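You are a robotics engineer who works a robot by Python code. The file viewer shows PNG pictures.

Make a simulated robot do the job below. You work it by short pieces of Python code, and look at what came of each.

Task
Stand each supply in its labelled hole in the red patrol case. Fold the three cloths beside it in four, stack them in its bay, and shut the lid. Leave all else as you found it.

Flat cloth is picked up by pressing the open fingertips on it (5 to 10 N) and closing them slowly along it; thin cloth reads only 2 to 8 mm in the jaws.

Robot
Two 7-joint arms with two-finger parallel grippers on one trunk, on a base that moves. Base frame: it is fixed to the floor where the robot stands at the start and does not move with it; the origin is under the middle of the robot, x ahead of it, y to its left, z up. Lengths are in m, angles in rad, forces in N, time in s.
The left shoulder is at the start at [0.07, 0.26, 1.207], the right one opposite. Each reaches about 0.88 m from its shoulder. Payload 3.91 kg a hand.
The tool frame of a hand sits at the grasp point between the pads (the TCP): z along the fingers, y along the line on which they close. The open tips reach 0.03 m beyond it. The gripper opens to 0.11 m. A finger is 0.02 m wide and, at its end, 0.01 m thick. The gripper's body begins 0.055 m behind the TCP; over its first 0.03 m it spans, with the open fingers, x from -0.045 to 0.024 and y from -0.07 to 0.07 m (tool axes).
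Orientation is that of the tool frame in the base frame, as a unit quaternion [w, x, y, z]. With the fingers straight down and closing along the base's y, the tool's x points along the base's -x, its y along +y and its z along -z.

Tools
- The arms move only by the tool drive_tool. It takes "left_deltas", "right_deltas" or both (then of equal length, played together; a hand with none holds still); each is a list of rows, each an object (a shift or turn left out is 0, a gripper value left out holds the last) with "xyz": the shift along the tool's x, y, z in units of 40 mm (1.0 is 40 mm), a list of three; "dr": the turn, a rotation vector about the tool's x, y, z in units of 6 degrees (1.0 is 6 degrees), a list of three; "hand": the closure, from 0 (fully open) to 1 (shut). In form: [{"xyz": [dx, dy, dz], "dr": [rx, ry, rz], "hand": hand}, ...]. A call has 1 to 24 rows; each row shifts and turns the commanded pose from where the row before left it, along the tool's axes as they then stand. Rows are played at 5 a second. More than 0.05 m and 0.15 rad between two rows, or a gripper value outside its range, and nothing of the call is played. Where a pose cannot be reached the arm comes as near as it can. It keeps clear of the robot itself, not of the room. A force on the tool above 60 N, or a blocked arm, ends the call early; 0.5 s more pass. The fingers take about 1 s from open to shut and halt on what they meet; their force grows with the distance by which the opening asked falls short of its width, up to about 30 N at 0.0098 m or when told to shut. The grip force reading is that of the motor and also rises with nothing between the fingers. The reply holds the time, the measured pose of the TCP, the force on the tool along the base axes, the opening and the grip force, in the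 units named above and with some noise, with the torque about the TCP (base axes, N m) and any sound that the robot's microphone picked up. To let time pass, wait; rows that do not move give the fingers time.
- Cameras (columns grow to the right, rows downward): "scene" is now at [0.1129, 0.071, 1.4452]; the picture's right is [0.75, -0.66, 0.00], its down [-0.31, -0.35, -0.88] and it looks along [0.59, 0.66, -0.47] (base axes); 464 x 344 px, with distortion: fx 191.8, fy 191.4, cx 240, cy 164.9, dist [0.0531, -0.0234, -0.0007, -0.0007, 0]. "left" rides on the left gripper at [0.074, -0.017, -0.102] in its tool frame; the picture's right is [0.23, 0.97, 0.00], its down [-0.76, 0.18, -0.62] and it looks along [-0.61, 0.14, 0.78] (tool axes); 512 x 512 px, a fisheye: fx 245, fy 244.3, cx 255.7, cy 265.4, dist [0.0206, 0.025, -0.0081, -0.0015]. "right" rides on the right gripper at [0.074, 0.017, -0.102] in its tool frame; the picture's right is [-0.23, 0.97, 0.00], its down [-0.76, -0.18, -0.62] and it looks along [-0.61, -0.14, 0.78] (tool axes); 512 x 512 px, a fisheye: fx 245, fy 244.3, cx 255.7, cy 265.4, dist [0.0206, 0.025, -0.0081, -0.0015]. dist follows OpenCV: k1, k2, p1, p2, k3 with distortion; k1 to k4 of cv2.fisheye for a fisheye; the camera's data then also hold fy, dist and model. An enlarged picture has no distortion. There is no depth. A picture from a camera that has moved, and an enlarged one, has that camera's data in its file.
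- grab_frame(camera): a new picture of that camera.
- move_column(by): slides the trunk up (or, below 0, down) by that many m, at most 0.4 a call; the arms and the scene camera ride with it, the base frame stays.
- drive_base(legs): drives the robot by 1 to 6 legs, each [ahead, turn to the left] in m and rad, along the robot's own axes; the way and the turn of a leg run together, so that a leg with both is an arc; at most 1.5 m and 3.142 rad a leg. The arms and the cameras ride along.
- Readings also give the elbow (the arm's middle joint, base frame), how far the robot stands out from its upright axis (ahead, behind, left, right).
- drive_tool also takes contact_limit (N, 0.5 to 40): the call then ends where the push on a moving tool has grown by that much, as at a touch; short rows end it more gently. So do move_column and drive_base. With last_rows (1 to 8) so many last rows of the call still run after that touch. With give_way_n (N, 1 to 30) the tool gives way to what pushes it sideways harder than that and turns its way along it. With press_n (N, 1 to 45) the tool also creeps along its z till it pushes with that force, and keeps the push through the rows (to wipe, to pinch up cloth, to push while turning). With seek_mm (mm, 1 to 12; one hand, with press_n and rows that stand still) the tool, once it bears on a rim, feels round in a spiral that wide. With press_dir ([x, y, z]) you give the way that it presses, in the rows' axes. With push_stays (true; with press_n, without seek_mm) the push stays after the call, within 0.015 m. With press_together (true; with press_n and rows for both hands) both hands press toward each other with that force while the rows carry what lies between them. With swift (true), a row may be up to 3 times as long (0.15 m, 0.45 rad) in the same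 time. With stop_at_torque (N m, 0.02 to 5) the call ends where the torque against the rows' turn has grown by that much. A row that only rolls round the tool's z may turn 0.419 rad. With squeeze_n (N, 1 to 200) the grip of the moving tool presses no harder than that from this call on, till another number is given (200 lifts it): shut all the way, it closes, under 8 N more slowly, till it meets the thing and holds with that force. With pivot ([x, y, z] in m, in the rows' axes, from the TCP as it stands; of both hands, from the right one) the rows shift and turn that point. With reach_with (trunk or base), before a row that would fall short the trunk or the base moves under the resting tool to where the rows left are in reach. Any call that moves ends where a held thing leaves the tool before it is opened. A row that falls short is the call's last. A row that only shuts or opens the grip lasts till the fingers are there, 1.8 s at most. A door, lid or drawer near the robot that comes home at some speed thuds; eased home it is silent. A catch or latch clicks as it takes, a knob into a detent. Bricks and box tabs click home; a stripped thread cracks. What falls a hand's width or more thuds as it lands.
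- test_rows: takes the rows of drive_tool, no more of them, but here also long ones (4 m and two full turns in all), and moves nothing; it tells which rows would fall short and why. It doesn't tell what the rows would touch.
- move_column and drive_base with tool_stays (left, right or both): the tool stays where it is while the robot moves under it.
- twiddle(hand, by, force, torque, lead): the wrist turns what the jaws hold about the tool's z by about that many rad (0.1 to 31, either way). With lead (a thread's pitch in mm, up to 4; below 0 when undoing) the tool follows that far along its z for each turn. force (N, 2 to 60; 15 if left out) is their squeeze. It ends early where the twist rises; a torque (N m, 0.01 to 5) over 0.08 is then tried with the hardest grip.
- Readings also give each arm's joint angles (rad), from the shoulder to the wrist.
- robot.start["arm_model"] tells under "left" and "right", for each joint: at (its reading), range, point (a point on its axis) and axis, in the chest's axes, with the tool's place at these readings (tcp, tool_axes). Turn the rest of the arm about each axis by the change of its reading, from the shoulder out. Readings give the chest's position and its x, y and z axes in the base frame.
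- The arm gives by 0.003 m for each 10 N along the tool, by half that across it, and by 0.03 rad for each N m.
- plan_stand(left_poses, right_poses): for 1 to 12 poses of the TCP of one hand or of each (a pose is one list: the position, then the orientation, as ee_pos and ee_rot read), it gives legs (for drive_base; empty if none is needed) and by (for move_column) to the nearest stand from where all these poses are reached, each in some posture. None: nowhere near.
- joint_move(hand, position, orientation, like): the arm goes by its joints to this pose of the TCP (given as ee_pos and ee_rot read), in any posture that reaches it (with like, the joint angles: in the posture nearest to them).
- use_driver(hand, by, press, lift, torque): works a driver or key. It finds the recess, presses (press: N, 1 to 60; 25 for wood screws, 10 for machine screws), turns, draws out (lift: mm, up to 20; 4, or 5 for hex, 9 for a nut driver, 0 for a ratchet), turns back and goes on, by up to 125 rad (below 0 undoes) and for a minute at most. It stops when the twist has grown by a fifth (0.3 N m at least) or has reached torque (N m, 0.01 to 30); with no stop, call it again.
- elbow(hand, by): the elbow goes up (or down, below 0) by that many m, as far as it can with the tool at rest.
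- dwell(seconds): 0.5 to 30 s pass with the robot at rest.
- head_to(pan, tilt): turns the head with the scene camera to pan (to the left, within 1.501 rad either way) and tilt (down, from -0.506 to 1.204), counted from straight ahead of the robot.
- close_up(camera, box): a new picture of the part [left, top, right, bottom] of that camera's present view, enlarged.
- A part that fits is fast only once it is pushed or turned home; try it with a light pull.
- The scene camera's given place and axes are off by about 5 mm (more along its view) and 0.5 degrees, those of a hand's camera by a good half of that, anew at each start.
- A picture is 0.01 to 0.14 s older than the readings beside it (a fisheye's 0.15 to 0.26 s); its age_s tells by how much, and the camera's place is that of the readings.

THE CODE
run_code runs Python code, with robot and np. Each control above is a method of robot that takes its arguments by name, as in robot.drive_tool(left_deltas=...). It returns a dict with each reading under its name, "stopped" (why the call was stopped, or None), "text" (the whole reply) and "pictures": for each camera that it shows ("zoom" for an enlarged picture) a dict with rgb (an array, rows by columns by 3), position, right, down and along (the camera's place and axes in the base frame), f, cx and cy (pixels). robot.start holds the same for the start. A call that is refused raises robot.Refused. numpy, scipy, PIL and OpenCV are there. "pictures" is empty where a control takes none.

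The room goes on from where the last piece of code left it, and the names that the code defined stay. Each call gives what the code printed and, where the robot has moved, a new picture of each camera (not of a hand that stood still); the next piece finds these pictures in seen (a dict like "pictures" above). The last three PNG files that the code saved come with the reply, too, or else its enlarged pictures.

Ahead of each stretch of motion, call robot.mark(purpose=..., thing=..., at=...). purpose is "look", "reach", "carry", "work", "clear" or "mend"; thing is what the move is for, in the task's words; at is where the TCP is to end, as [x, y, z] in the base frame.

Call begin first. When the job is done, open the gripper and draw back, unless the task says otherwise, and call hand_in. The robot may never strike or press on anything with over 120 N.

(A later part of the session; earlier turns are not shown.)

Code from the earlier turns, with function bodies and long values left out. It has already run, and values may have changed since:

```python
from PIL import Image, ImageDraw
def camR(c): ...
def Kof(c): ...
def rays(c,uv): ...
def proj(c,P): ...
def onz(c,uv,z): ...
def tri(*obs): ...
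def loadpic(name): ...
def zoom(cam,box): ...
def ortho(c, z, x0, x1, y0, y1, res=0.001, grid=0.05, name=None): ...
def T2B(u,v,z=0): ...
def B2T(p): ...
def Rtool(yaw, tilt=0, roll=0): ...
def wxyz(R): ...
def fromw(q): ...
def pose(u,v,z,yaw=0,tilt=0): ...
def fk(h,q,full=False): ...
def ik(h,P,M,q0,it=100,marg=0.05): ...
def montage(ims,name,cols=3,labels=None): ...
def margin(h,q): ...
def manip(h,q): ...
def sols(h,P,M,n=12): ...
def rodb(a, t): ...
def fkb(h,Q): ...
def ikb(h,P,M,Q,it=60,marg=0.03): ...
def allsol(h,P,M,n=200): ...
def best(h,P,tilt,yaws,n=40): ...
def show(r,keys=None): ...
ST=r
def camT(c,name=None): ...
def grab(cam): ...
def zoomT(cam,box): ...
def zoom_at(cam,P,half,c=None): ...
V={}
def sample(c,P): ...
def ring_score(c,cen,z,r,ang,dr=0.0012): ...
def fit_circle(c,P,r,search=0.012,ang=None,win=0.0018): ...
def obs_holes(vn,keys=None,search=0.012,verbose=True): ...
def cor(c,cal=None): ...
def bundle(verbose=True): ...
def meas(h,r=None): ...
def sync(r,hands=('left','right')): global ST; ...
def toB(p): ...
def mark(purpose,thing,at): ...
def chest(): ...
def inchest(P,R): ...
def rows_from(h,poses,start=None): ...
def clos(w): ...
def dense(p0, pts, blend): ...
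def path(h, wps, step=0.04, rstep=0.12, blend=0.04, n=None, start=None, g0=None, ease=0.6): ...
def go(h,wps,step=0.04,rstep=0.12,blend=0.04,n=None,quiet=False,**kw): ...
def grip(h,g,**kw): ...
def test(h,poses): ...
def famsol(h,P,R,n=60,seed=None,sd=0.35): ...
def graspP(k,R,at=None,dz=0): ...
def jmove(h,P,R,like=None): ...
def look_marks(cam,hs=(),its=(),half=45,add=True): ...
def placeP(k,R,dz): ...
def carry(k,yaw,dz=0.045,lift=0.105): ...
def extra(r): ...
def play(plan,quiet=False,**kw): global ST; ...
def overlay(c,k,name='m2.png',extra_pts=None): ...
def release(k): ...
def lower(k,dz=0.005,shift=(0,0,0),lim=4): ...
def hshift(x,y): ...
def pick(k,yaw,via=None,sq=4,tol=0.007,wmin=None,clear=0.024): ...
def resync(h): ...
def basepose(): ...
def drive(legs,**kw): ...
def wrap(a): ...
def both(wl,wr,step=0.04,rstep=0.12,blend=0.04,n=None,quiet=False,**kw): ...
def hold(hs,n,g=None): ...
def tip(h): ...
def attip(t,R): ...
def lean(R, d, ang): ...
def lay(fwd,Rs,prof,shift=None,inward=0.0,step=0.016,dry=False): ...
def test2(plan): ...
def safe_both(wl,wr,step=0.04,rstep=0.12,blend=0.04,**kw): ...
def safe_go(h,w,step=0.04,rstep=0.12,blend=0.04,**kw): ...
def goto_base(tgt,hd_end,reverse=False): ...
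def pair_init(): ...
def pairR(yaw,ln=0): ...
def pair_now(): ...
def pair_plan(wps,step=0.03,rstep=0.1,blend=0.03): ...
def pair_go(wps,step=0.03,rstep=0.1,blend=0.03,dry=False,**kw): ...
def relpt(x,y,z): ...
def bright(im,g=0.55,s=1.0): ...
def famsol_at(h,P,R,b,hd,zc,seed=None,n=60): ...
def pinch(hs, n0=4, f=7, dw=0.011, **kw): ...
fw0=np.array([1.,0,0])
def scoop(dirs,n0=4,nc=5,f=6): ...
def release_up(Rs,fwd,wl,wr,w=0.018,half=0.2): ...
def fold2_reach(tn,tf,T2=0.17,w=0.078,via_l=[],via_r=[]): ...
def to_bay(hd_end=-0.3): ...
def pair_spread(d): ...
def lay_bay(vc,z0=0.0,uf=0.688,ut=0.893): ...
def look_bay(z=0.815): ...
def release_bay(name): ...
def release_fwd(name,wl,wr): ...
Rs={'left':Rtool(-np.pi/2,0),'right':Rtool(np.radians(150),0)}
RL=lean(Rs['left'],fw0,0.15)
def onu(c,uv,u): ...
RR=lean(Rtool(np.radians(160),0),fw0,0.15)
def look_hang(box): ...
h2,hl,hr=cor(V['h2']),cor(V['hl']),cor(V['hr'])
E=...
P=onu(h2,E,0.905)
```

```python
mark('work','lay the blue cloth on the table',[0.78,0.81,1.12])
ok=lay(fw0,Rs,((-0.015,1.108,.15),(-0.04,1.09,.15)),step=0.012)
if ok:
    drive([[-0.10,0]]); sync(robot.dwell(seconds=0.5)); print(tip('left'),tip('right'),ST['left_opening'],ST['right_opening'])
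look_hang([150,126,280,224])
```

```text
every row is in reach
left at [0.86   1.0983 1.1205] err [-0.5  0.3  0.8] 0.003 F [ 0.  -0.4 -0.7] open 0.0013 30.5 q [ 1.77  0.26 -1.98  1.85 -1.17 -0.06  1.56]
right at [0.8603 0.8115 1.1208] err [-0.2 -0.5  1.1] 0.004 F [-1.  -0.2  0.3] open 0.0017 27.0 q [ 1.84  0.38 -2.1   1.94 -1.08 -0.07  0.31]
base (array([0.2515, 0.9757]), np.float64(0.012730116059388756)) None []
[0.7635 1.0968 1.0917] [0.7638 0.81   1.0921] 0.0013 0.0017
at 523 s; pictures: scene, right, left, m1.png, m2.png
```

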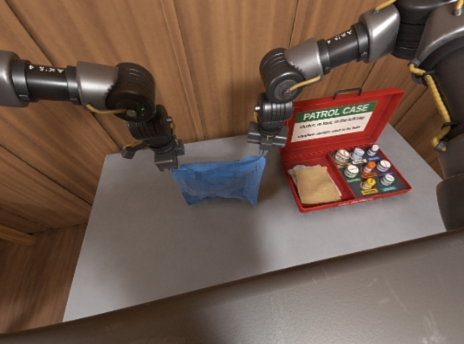

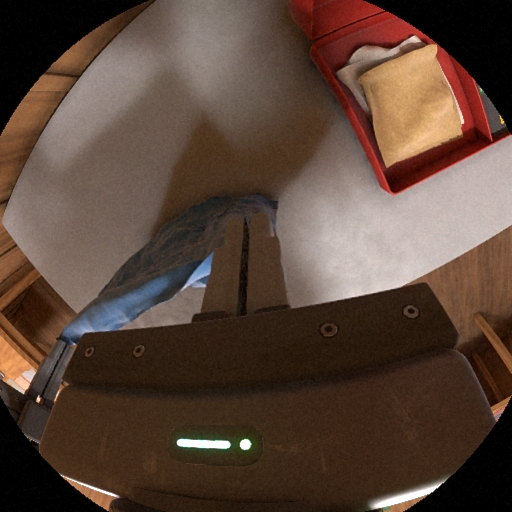

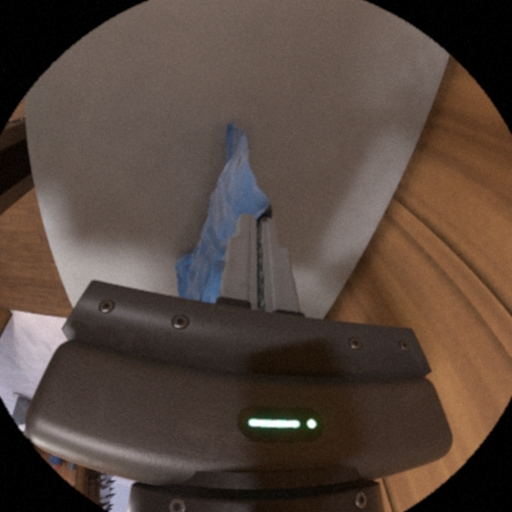

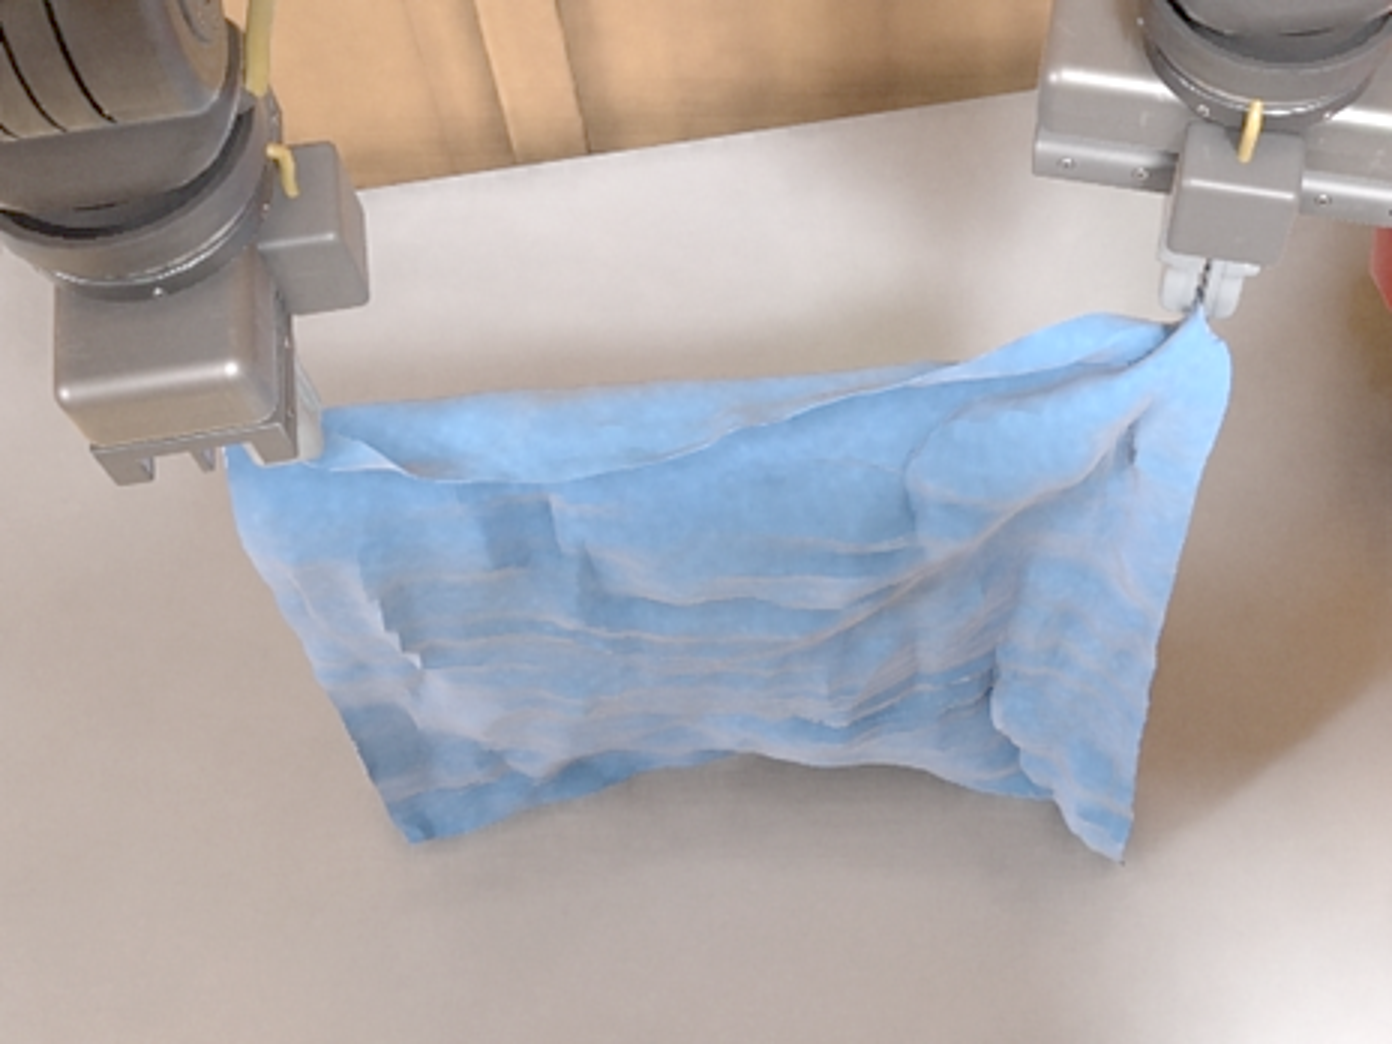

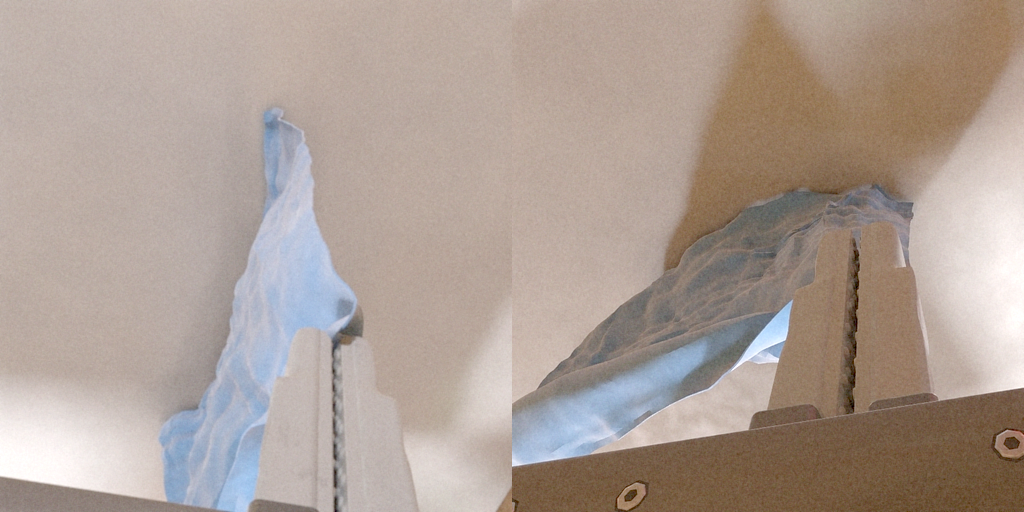

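```python
h2,hl,hr=cor(V['h2']),cor(V['hl']),cor(V['hr'])
print('BR',tri((h2,[1123/3,863/3]),(hr,[913-512,203])))
print('BR2',tri((h2,[1055/3,800/3]),(hr,[875-512,185])))
print('BL',tri((h2,[412/3,841/3]),(hl,[268,113])),tri((h2,[412/3,841/3]),(hl,[283,110])))
print('bottom on table scene',onz(h2,np.array([[412,841],[500,820],[600,790],[680,760],[750,752],[820,762],[900,768],[980,790],[1055,800]])/3,0.803))
print('bottom on table right',onz(hr,np.array([[875,185],[838,195],[800,190],[745,210],[700,240],[670,268]])-[512,0],0.803))
print('bottom on table left',onz(hl,np.array([[268,113],[265,170],[265,210],[245,270],[215,360],[200,408],[165,425]]),0.803))
montage([bright(zoomT('left',[195,105,280,190])['rgb']),bright(zoomT('right',[205,170,290,255])['rgb']),bright(zoom_at('scene',[0.76,1.08,0.82],29)['rgb']),bright(zoom_at('scene',[0.76,0.86,0.82],29)['rgb'])],'m1.png',2)
```

```text
BR (array([0.6953, 0.8306, 0.805 ]), [0.0004, 0.0004])
BR2 (array([0.7285, 0.8522, 0.8051]), [0.0006, 0.0006])
BL (array([0.7576, 1.1192, 0.8132]), [0.0005, 0.0005]) (array([0.7685, 1.122 , 0.7929]), [0.0011, 0.0011])
bottom on table scene [[0.7629 1.1208 0.803 ]
 [0.7653 1.0839 0.803 ]
 [0.771  1.0411 0.803 ]
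 [0.7784 1.006  0.803 ]
 [0.7764 0.9759 0.803 ]
 [0.7659 0.9469 0.803 ]
 [0.7565 0.9136 0.803 ]
 [0.7398 0.8819 0.803 ]
 [0.7292 0.8515 0.803 ]]
bottom on table right [[0.7284 0.8532 0.803 ]
 [0.7391 0.8886 0.803 ]
 [0.7624 0.9173 0.803 ]
 [0.7757 0.9769 0.803 ]
 [0.7766 1.0392 0.803 ]
 [0.7704 1.0911 0.803 ]]
bottom on table left [[0.758  1.1184 0.803 ]
 [0.7612 1.0816 0.803 ]
 [0.7654 1.0532 0.803 ]
 [0.7558 1.002  0.803 ]
 [0.7384 0.9098 0.803 ]
 [0.7282 0.8509 0.803 ]
 [0.6947 0.8248 0.803 ]]
at 525 s; pictures: m1.png
```

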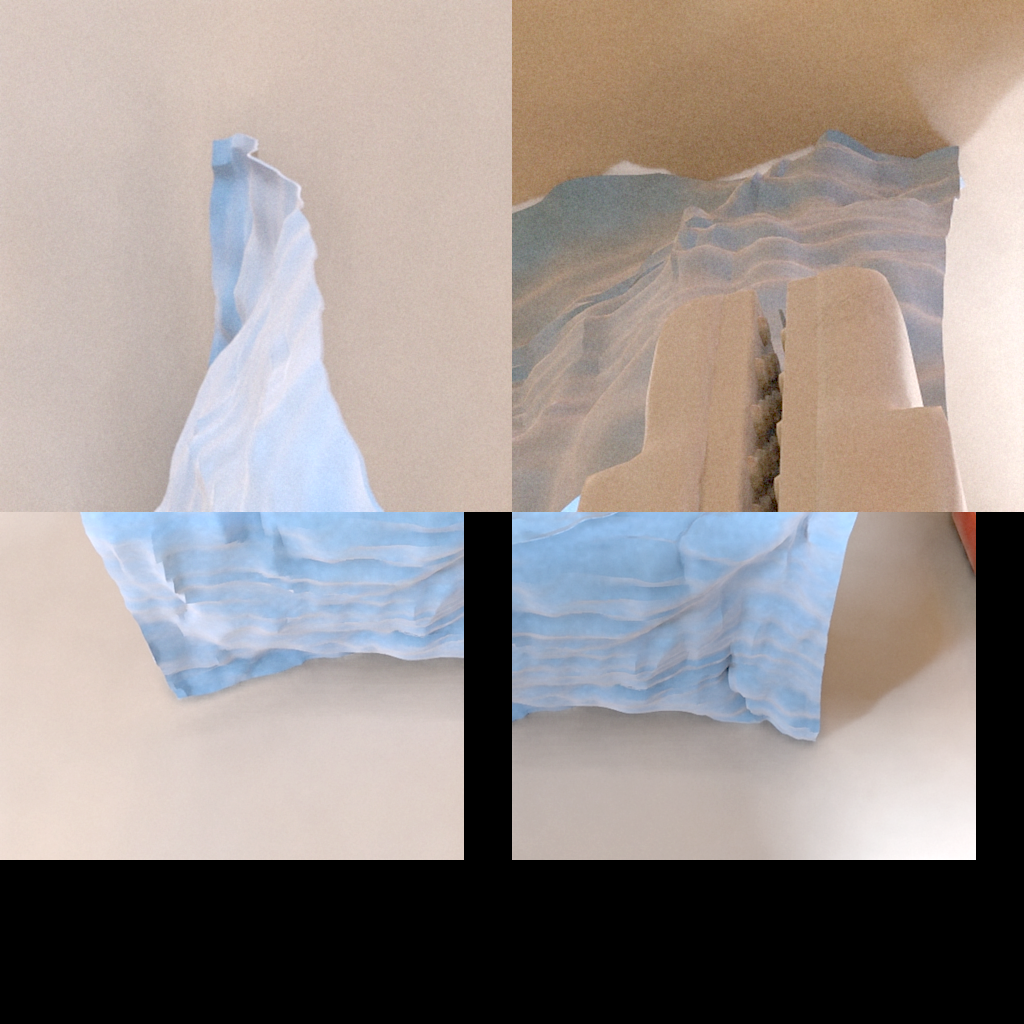

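```python
resync('left'); resync('right')
mark('work','lay the blue cloth on the table',[0.82,0.81,0.955])
ok=lay(fw0,Rs,((-0.04,1.13,.12),(-0.228,1.13,0.0)),step=0.022)
print(tip('left'),tip('right'))
if ok:
    ok=lay(fw0,Rs,((0.04,1.10,0.03),(0.14,1.055,0.1),(0.22,0.985,0.16),(0.29,0.925,0.2)),step=0.017)
print(tip('left'),tip('right'))
def look_strip(u0=0.48,u1=0.88,v0=0.74,v1=1.18,z=0.805):
    V['a']=zoom_at('scene',[(u0+u1)/2,(v0+v1)/2,0.82],62)
    ortho(cor(V['a']),z,u0,u1,v0,v1,res=0.0005,name='m1.png')
look_strip()
```

```text
left hand would fall short: row 11, 12 (row 11: joint 4 at its end (1 is at the shoulder); short by 0.013 m and 0.0 rad; the last pose is in reach with the trunk moved by -0.2 m; with reach_with the robot looks for a place from which the rows are in reach)
right hand would fall short: row 9, 10, 11, 12 (row 9: joint 4 at its end (1 is at the shoulder); short by 0.007 m and 0.0 rad; the last pose is in reach with the trunk moved by -0.25 m; with reach_with the robot looks for a place from which the rows are in reach)
[0.7635 1.0968 1.0917] [0.7638 0.81   1.0921]
[0.7635 1.0968 1.0917] [0.7638 0.81   1.0921]
at 525 s; pictures: scene, m1.png
```

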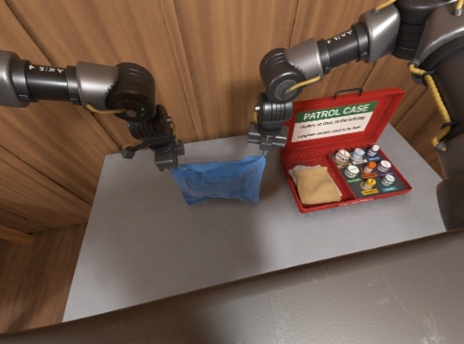

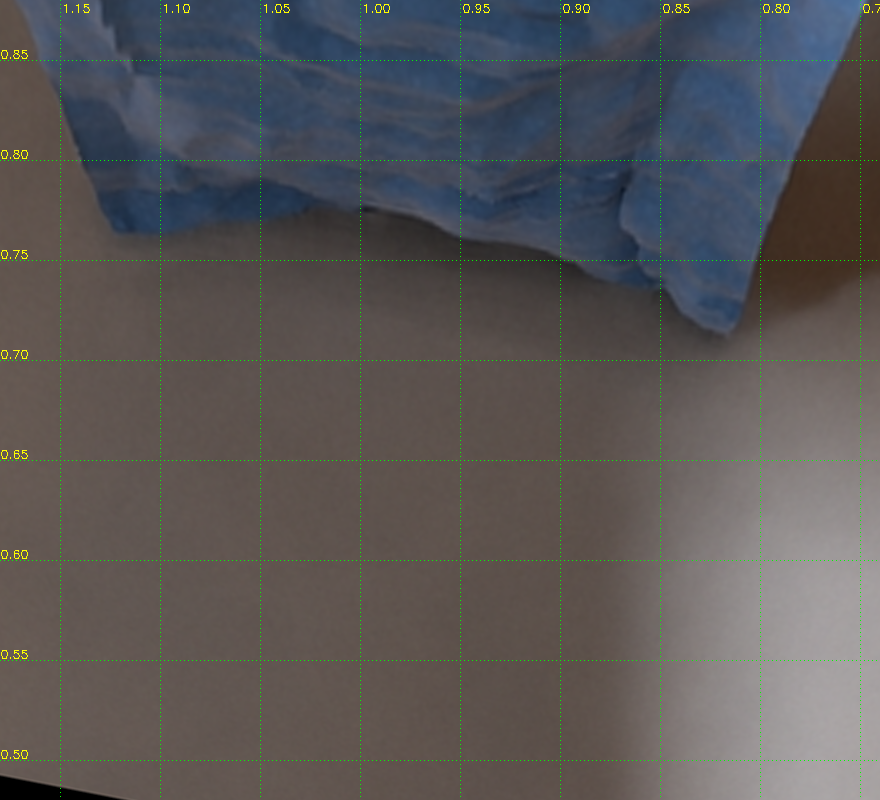

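```python
for du,a in ((-0.22,-0.3),(-0.205,-0.2),(-0.22,-0.2)):
    lay(fw0,Rs,((-0.04,1.125,.08),(du,1.125,a),(du+0.04,1.10,a+0.08),(du+0.14,1.055,0.0),(du+0.22,0.985,0.14),(du+0.29,0.925,0.25)),step=0.022,dry=True)
```

```text
every row is in reach
every row is in reach
every row is in reach
at 525 s; pictures: scene
```

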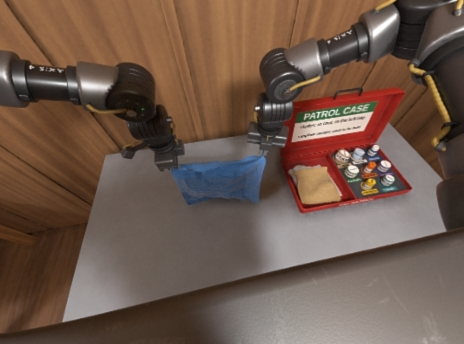

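```python
ok=lay(fw0,Rs,((-0.04,1.125,.08),(-0.22,1.125,-0.22)),step=0.022)
print(tip('left'),tip('right'))
if ok:
    ok=lay(fw0,Rs,((0.04,1.098,-0.14),(0.14,1.052,0.0),(0.22,0.985,0.14),(0.29,0.925,0.25)),step=0.017)
print(tip('left'),tip('right'))
look_strip()
```

```text
every row is in reach
left at [0.5514 1.0974 1.1529] err [ 1.4  0.6 -1.4] 0.005 F [-0.4 -0.4 -0.6] open 0.0011 29.6 q [ 1.78  0.27 -1.83  2.4  -1.18  0.18  2.11]
right at [0.5521 0.8104 1.1537] err [ 1.8  0.5 -0.6] 0.006 F [-0.6 -0.2 -0.5] open 0.0017 27.1 q [ 1.88  0.39 -1.99  2.48 -1.06  0.16  0.81]
[0.5435 1.0968 1.125 ] [0.5438 0.81   1.125 ]
every row is in reach
left at [0.8279 1.0977 0.953 ] err [ 1.8  0.9 -1.1] 0.004 F [-0.4 -0.  -0.8] open 0.0011 30.1 q [ 1.44  0.17 -2.12  1.37 -0.9  -0.26  1.21]
right at [0.8276 0.8096 0.9532] err [ 1.2 -0.3 -0.9] 0.004 F [-1.4 -0.4  0.6] open 0.0017 28.1 q [ 1.46  0.3  -2.15  1.47 -0.86 -0.28 -0.04]
[0.8335 1.0968 0.925 ] [0.8338 0.81   0.925 ]
at 532 s; pictures: scene, right, left, m1.png
```

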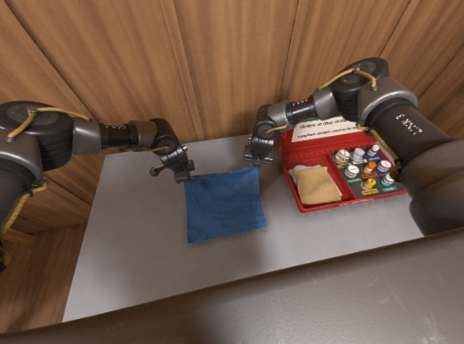

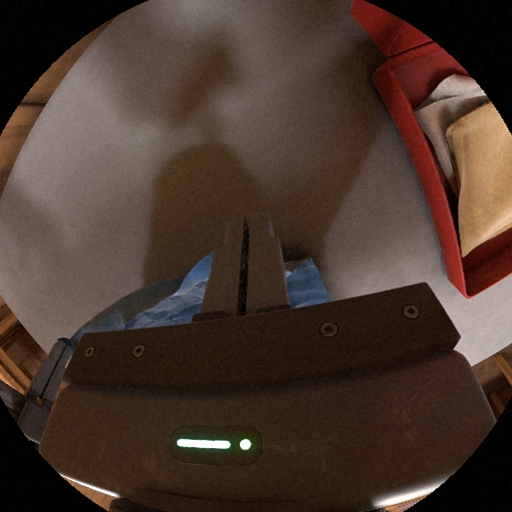

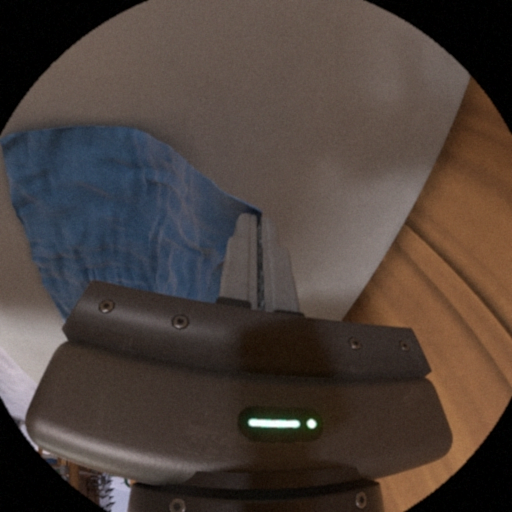

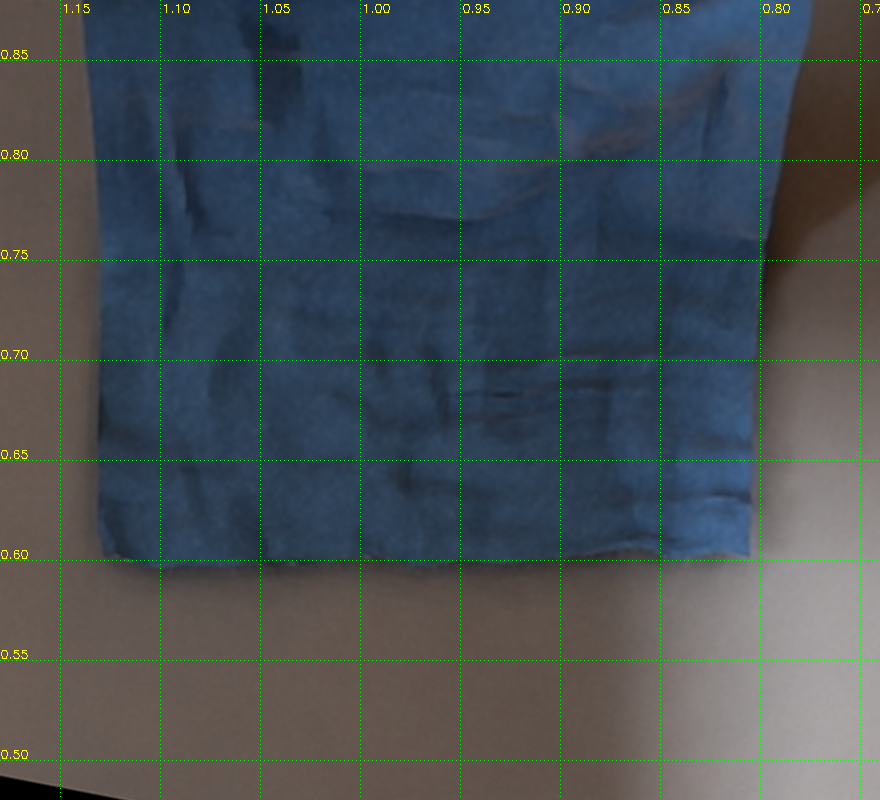

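```python
mark('work','fold the blue cloth',[0.60,0.826,0.842])
ok=lay(fw0,Rs,((-0.064,0.935,0.25),(-0.134,0.915,0.28),(-0.189,0.868,0.32)),shift=[0,0.016,0],step=0.016)
print(tip('left'),tip('right'))
look_strip(0.52,0.84)
montage([bright(grab('left')['rgb']),bright(grab('right')['rgb'])],'m2.png',2)
```

```text
every row is in reach
left at [0.6369 1.1133 0.8956] err [ 1.8  0.5 -0.9] 0.005 F [ 0.1 -0.5 -0.7] open 0.0011 29.5 q [ 1.23  0.23 -2.19  1.91 -1.01 -0.86  1.63]
right at [0.6363 0.8254 0.8956] err [ 0.9 -0.6 -0.9] 0.003 F [-1.  -0.7  0.7] open 0.0017 27.3 q [ 1.22  0.3  -2.19  1.95 -1.   -0.88  0.39]
[0.6445 1.1128 0.868 ] [0.6448 0.826  0.868 ]
at 536 s; pictures: scene, right, left, m1.png, m2.png
```

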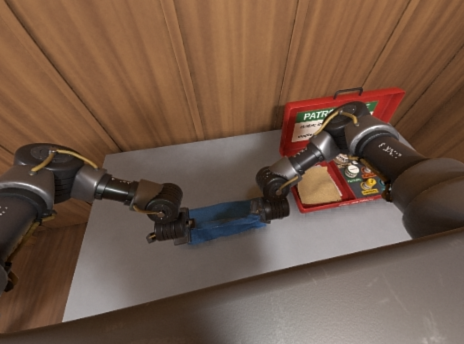

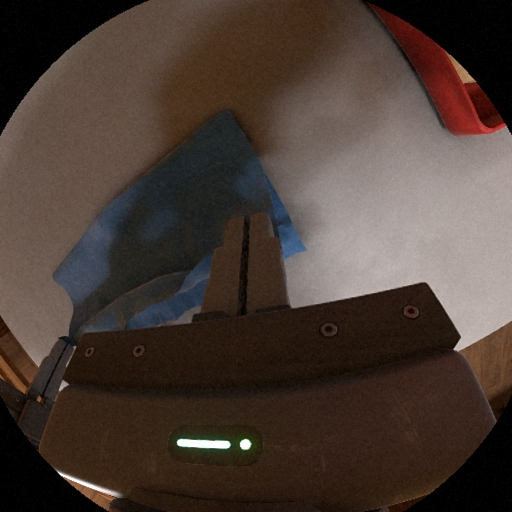

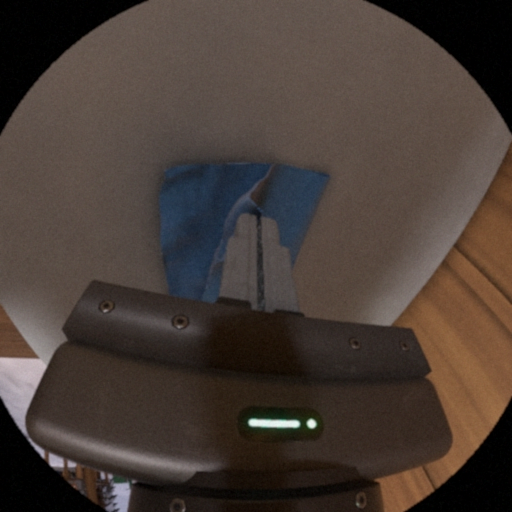

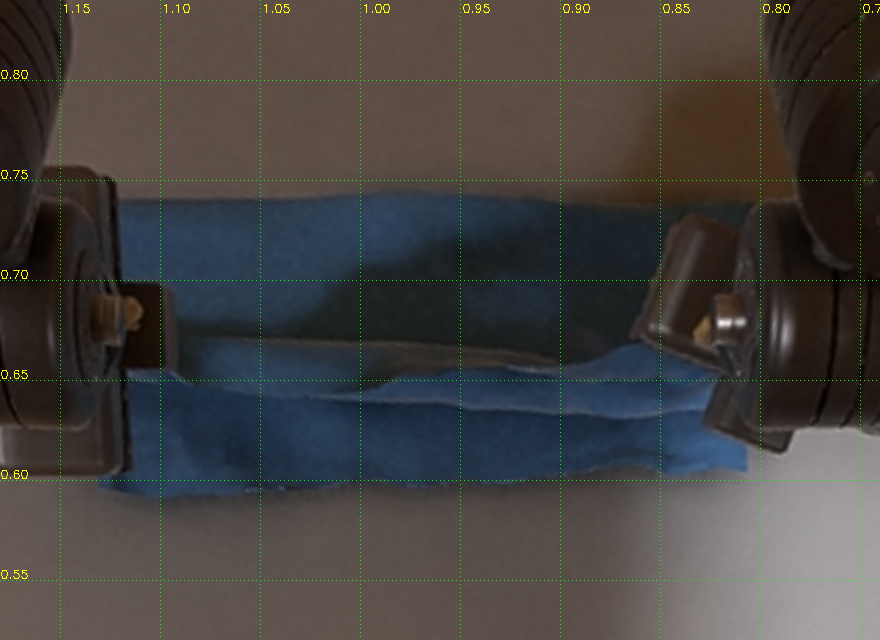

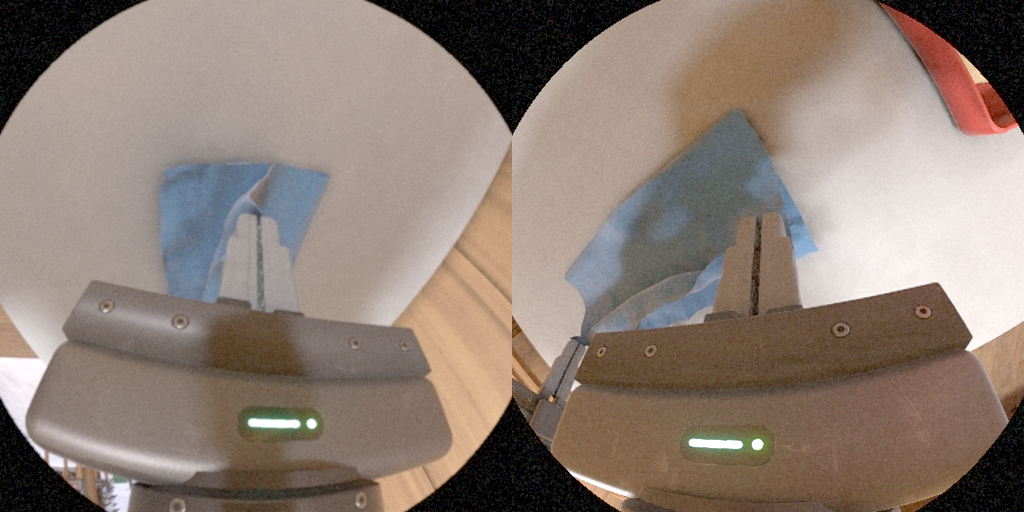

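```python
V['zl']=zoomT('left',[150,130,340,320]); V['zr']=zoomT('right',[150,95,340,285]); V['zs']=zoom_at('scene',[0.65,0.97,0.82],40)
montage([bright(V['zl']['rgb']),bright(V['zr']['rgb']),bright(ortho(cor(V['zl']),0.804,0.57,0.78,0.98,1.16,res=0.0004)),bright(ortho(cor(V['zr']),0.804,0.57,0.78,0.77,0.95,res=0.0004))],'m1.png',2)
Image.fromarray(np.array(bright(V['zs']['rgb']))).resize((1392,1044),Image.BICUBIC).save('m2.png')
```

```text
at 536 s; pictures: m1.png, m2.png
```

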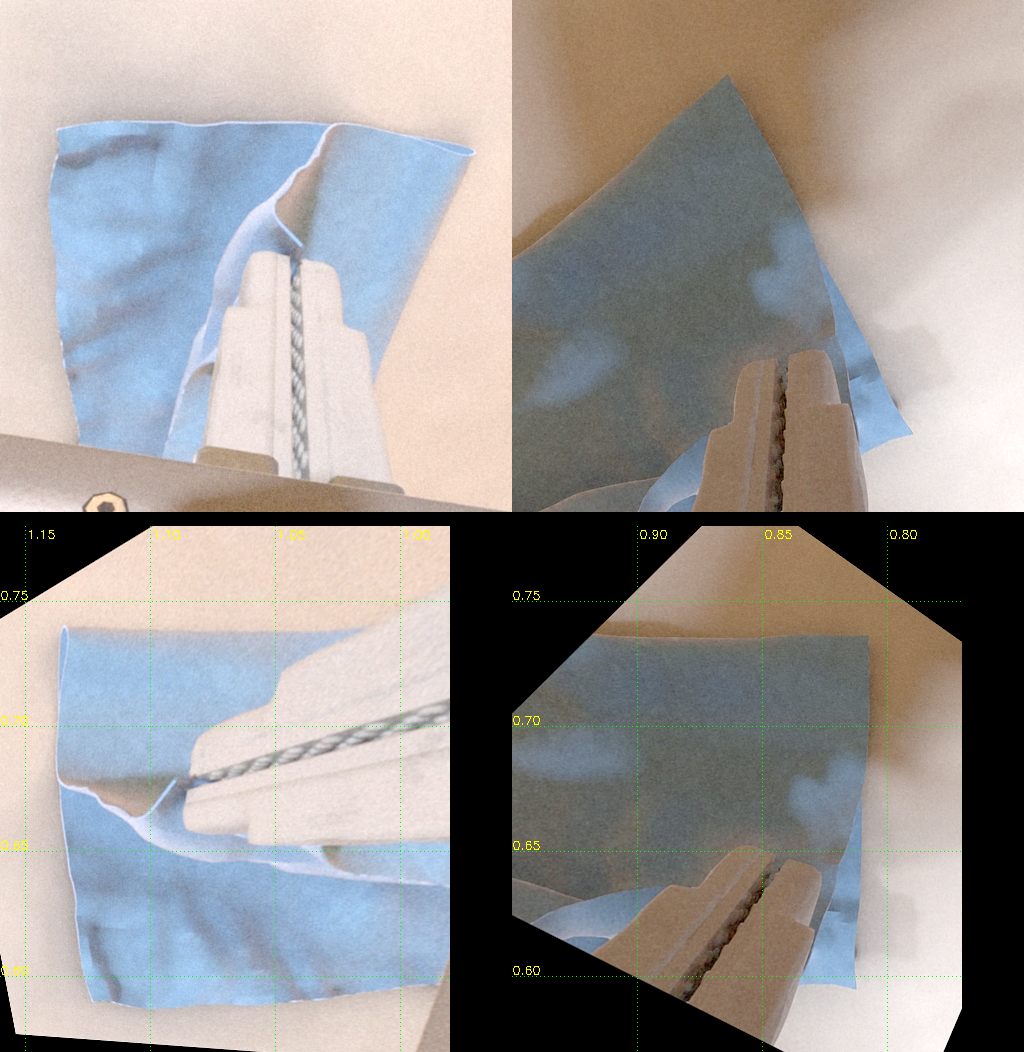

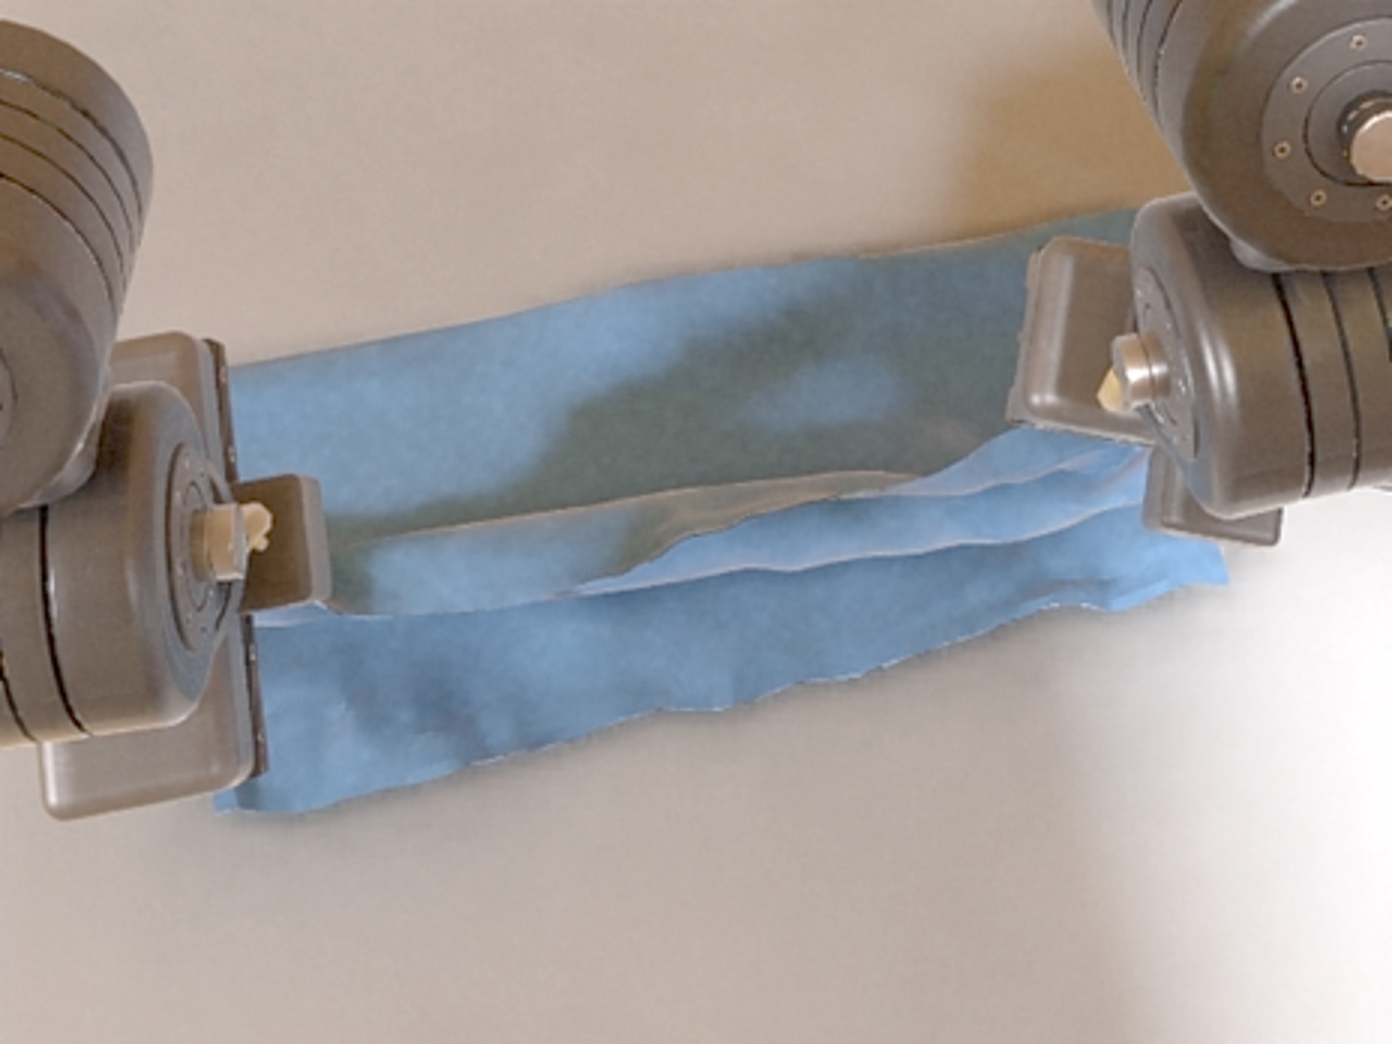

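```python
W={}
for h,v in (('left',1.112),('right',0.829)):
    W[h]=[]
    for u,z,a in ((0.619,0.845,0.36),(0.601,0.812,0.40)):
        Q=lean(Rs[h],fw0,a); W[h].append((attip(np.array([u,v,z]),Q),Q))
print(safe_both(W['left'],W['right'],step=0.013,blend=0.02))
V['zl']=zoomT('left',[170,130,360,320]); V['zr']=zoomT('right',[150,95,340,285]); V['zs']=zoom_at('scene',[0.65,0.97,0.82],45)
montage([bright(V['zl']['rgb']),bright(V['zr']['rgb'])],'m2.png',2)
Image.fromarray(np.array(bright(ortho(cor(V['zs']),0.806,0.54,0.78,0.77,1.17,res=0.0004)))).save('m1.png')
```

```text
left at [0.591  1.1121 0.8387] err [ 1.7  0.1 -0.9] 0.004 F [ 0.4 -0.5 -0.5] open 0.0011 30.5 q [ 1.    0.26 -2.18  1.83 -0.89 -1.11  1.46]
right at [0.5901 0.8287 0.8388] err [ 0.8 -0.3 -0.8] 0.003 F [-1.1 -0.4  0.9] open 0.0017 28.0 q [ 1.    0.31 -2.19  1.87 -0.84 -1.14  0.2 ]
True
at 538 s; pictures: scene, right, left, m2.png, m1.png
```

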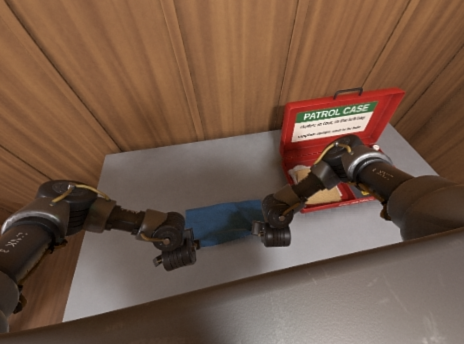

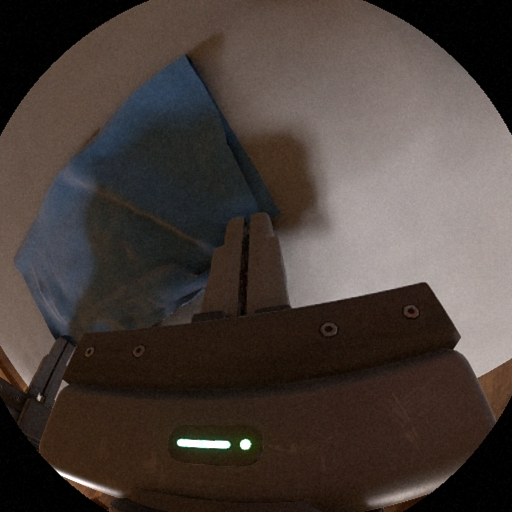

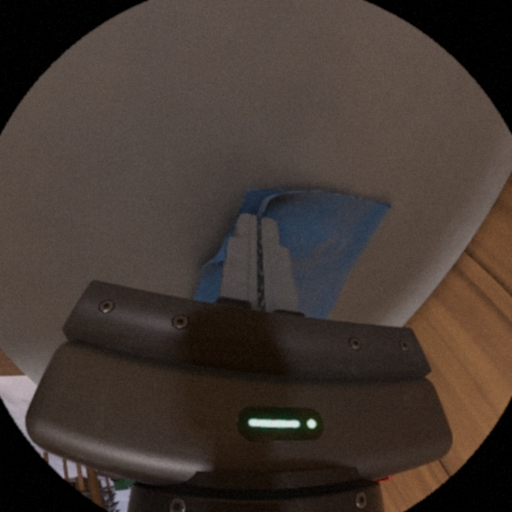

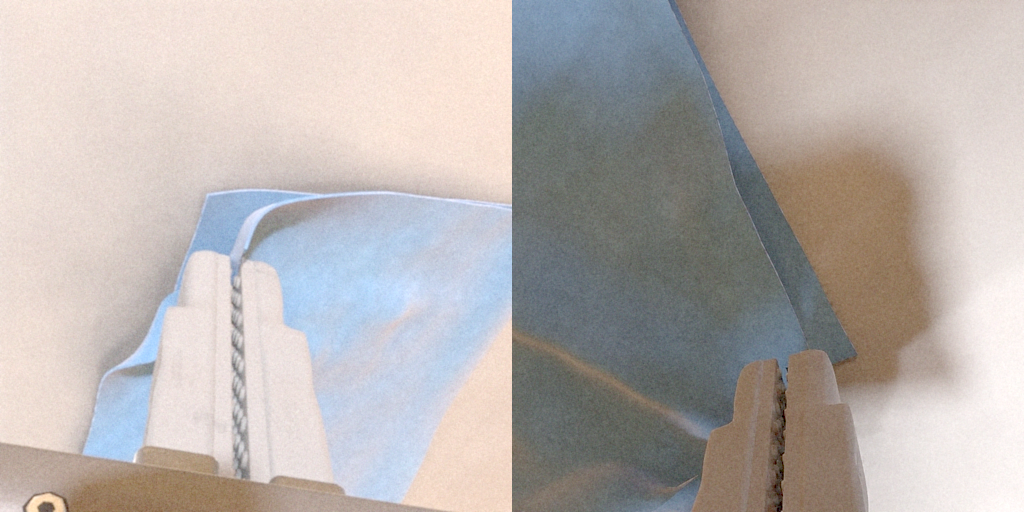

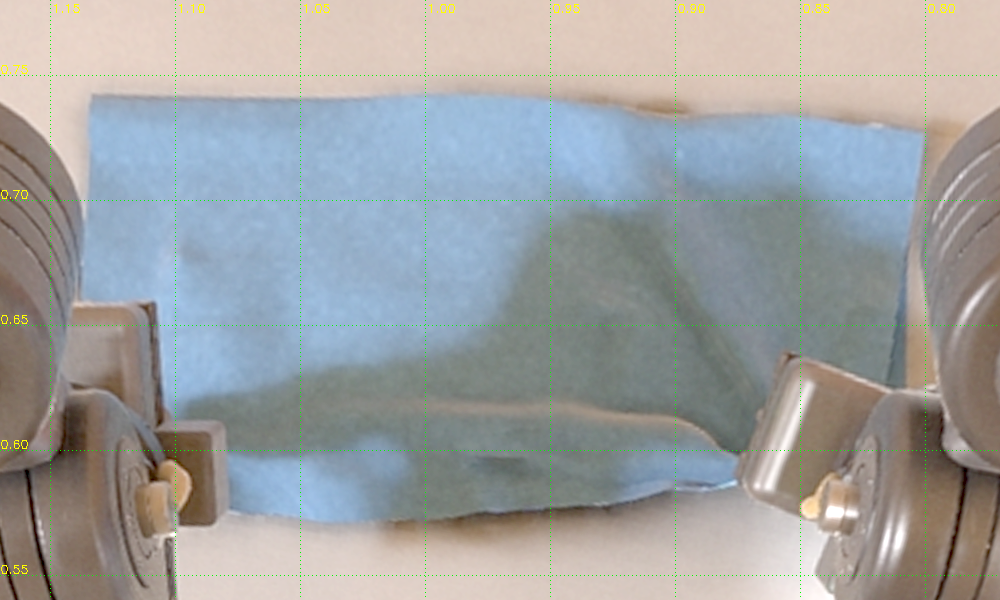

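```python
b,hd=basepose()
wl=[(relpt(0.38,0.16,0.99),Rtool(hd-0.7,0.15),clos(0.07))]; wr=[(relpt(0.44,-0.17,0.99),Rtool(hd+2.62,0.1),clos(0.07))]
mark('clear','blue cloth',wr[0][0])
print(release_up(Rs,fw0,wl,wr,w=0.018,half=0.3))
V['zs']=zoom_at('scene',[0.65,0.97,0.82],45)
Image.fromarray(np.array(bright(ortho(cor(V['zs']),0.806,0.54,0.78,0.77,1.17,res=0.0004)))).save('m1.png')
V['zl']=zoom_at('left',[0.65,1.05,0.81],100); V['zr']=zoom_at('right',[0.65,0.88,0.81],100)
montage([bright(V['zl']['rgb']),bright(V['zr']['rgb'])],'m2.png',2)
```

```text
left at [0.6297 1.14   0.989 ] err [ 1.7 -0.4 -1. ] 0.004 F [-0.  -0.6 -0.6] open 0.0701 0.1 q [ 1.31  0.48 -1.88  2.15 -1.23 -0.55  2.48]
right at [0.6927 0.8112 0.9896] err [ 0.5 -0.  -0.4] 0.003 F [-1.1 -0.3 -0.1] open 0.0707 0.2 q [ 1.37  0.45 -1.85  1.81 -1.23 -0.16  0.29]
True
at 542 s; pictures: scene, right, left, m1.png, m2.png
```

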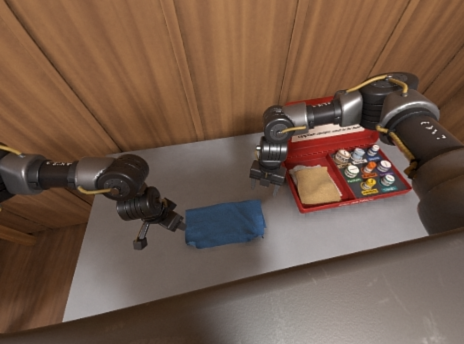

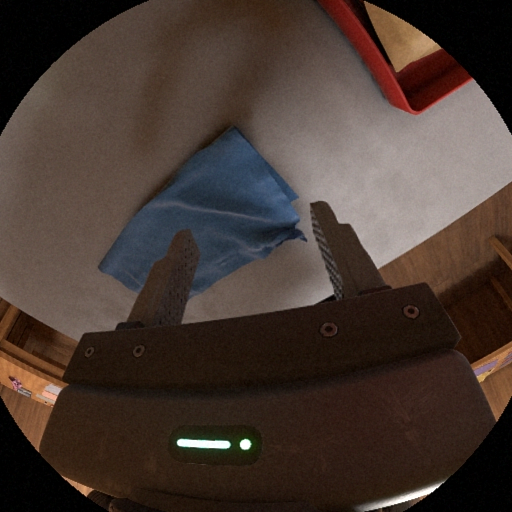

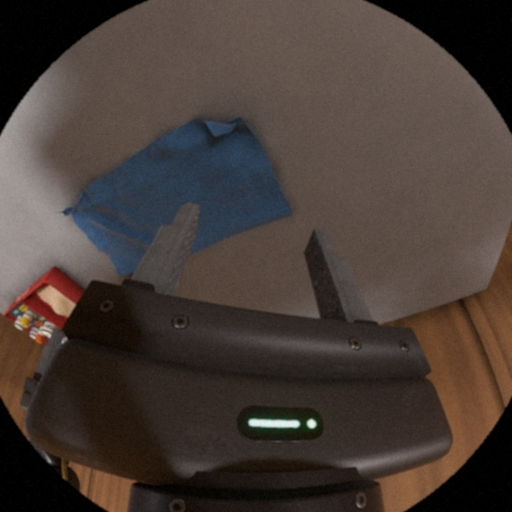

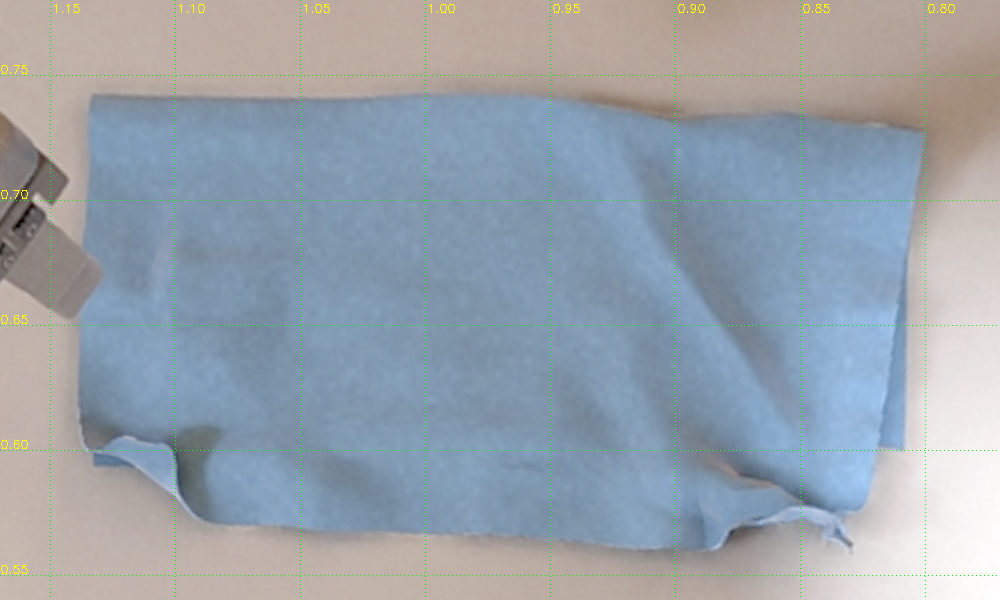

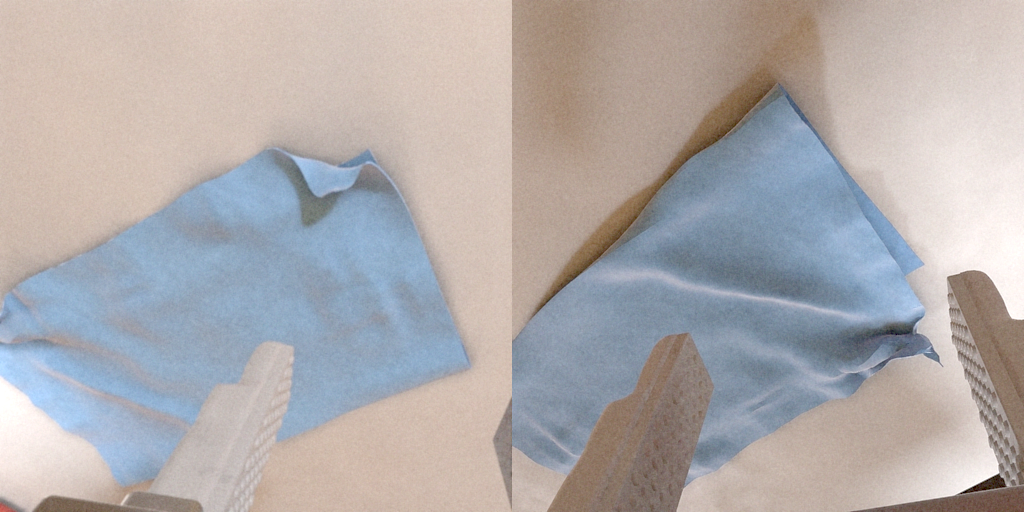

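```python
V['s1']=zoom_at('scene',[0.59,1.10,0.81],29); V['s2']=zoom_at('scene',[0.59,0.85,0.81],29)
V['l1']=zoom_at('left',[0.595,1.11,0.81],43); V['r1']=zoom_at('right',[0.58,0.85,0.81],43)
montage([bright(V[k]['rgb']) for k in ('s1','s2','l1','r1')],'m1.png',2)
montage([bright(ortho(cor(V[k]),0.806,0.54,0.65,v0,v0+0.11,res=0.00025)) for k,v0 in (('s1',1.05),('s2',0.79),('l1',1.05),('r1',0.79))],'m2.png',2)
print([np.round(cor(V[k])['position'],3) for k in ('s1','l1','r1')])
```

```text
[array([0.374, 0.962, 1.608]), array([0.55 , 1.182, 1.082]), array([0.753, 0.755, 1.083])]
at 542 s; pictures: m1.png, m2.png
```

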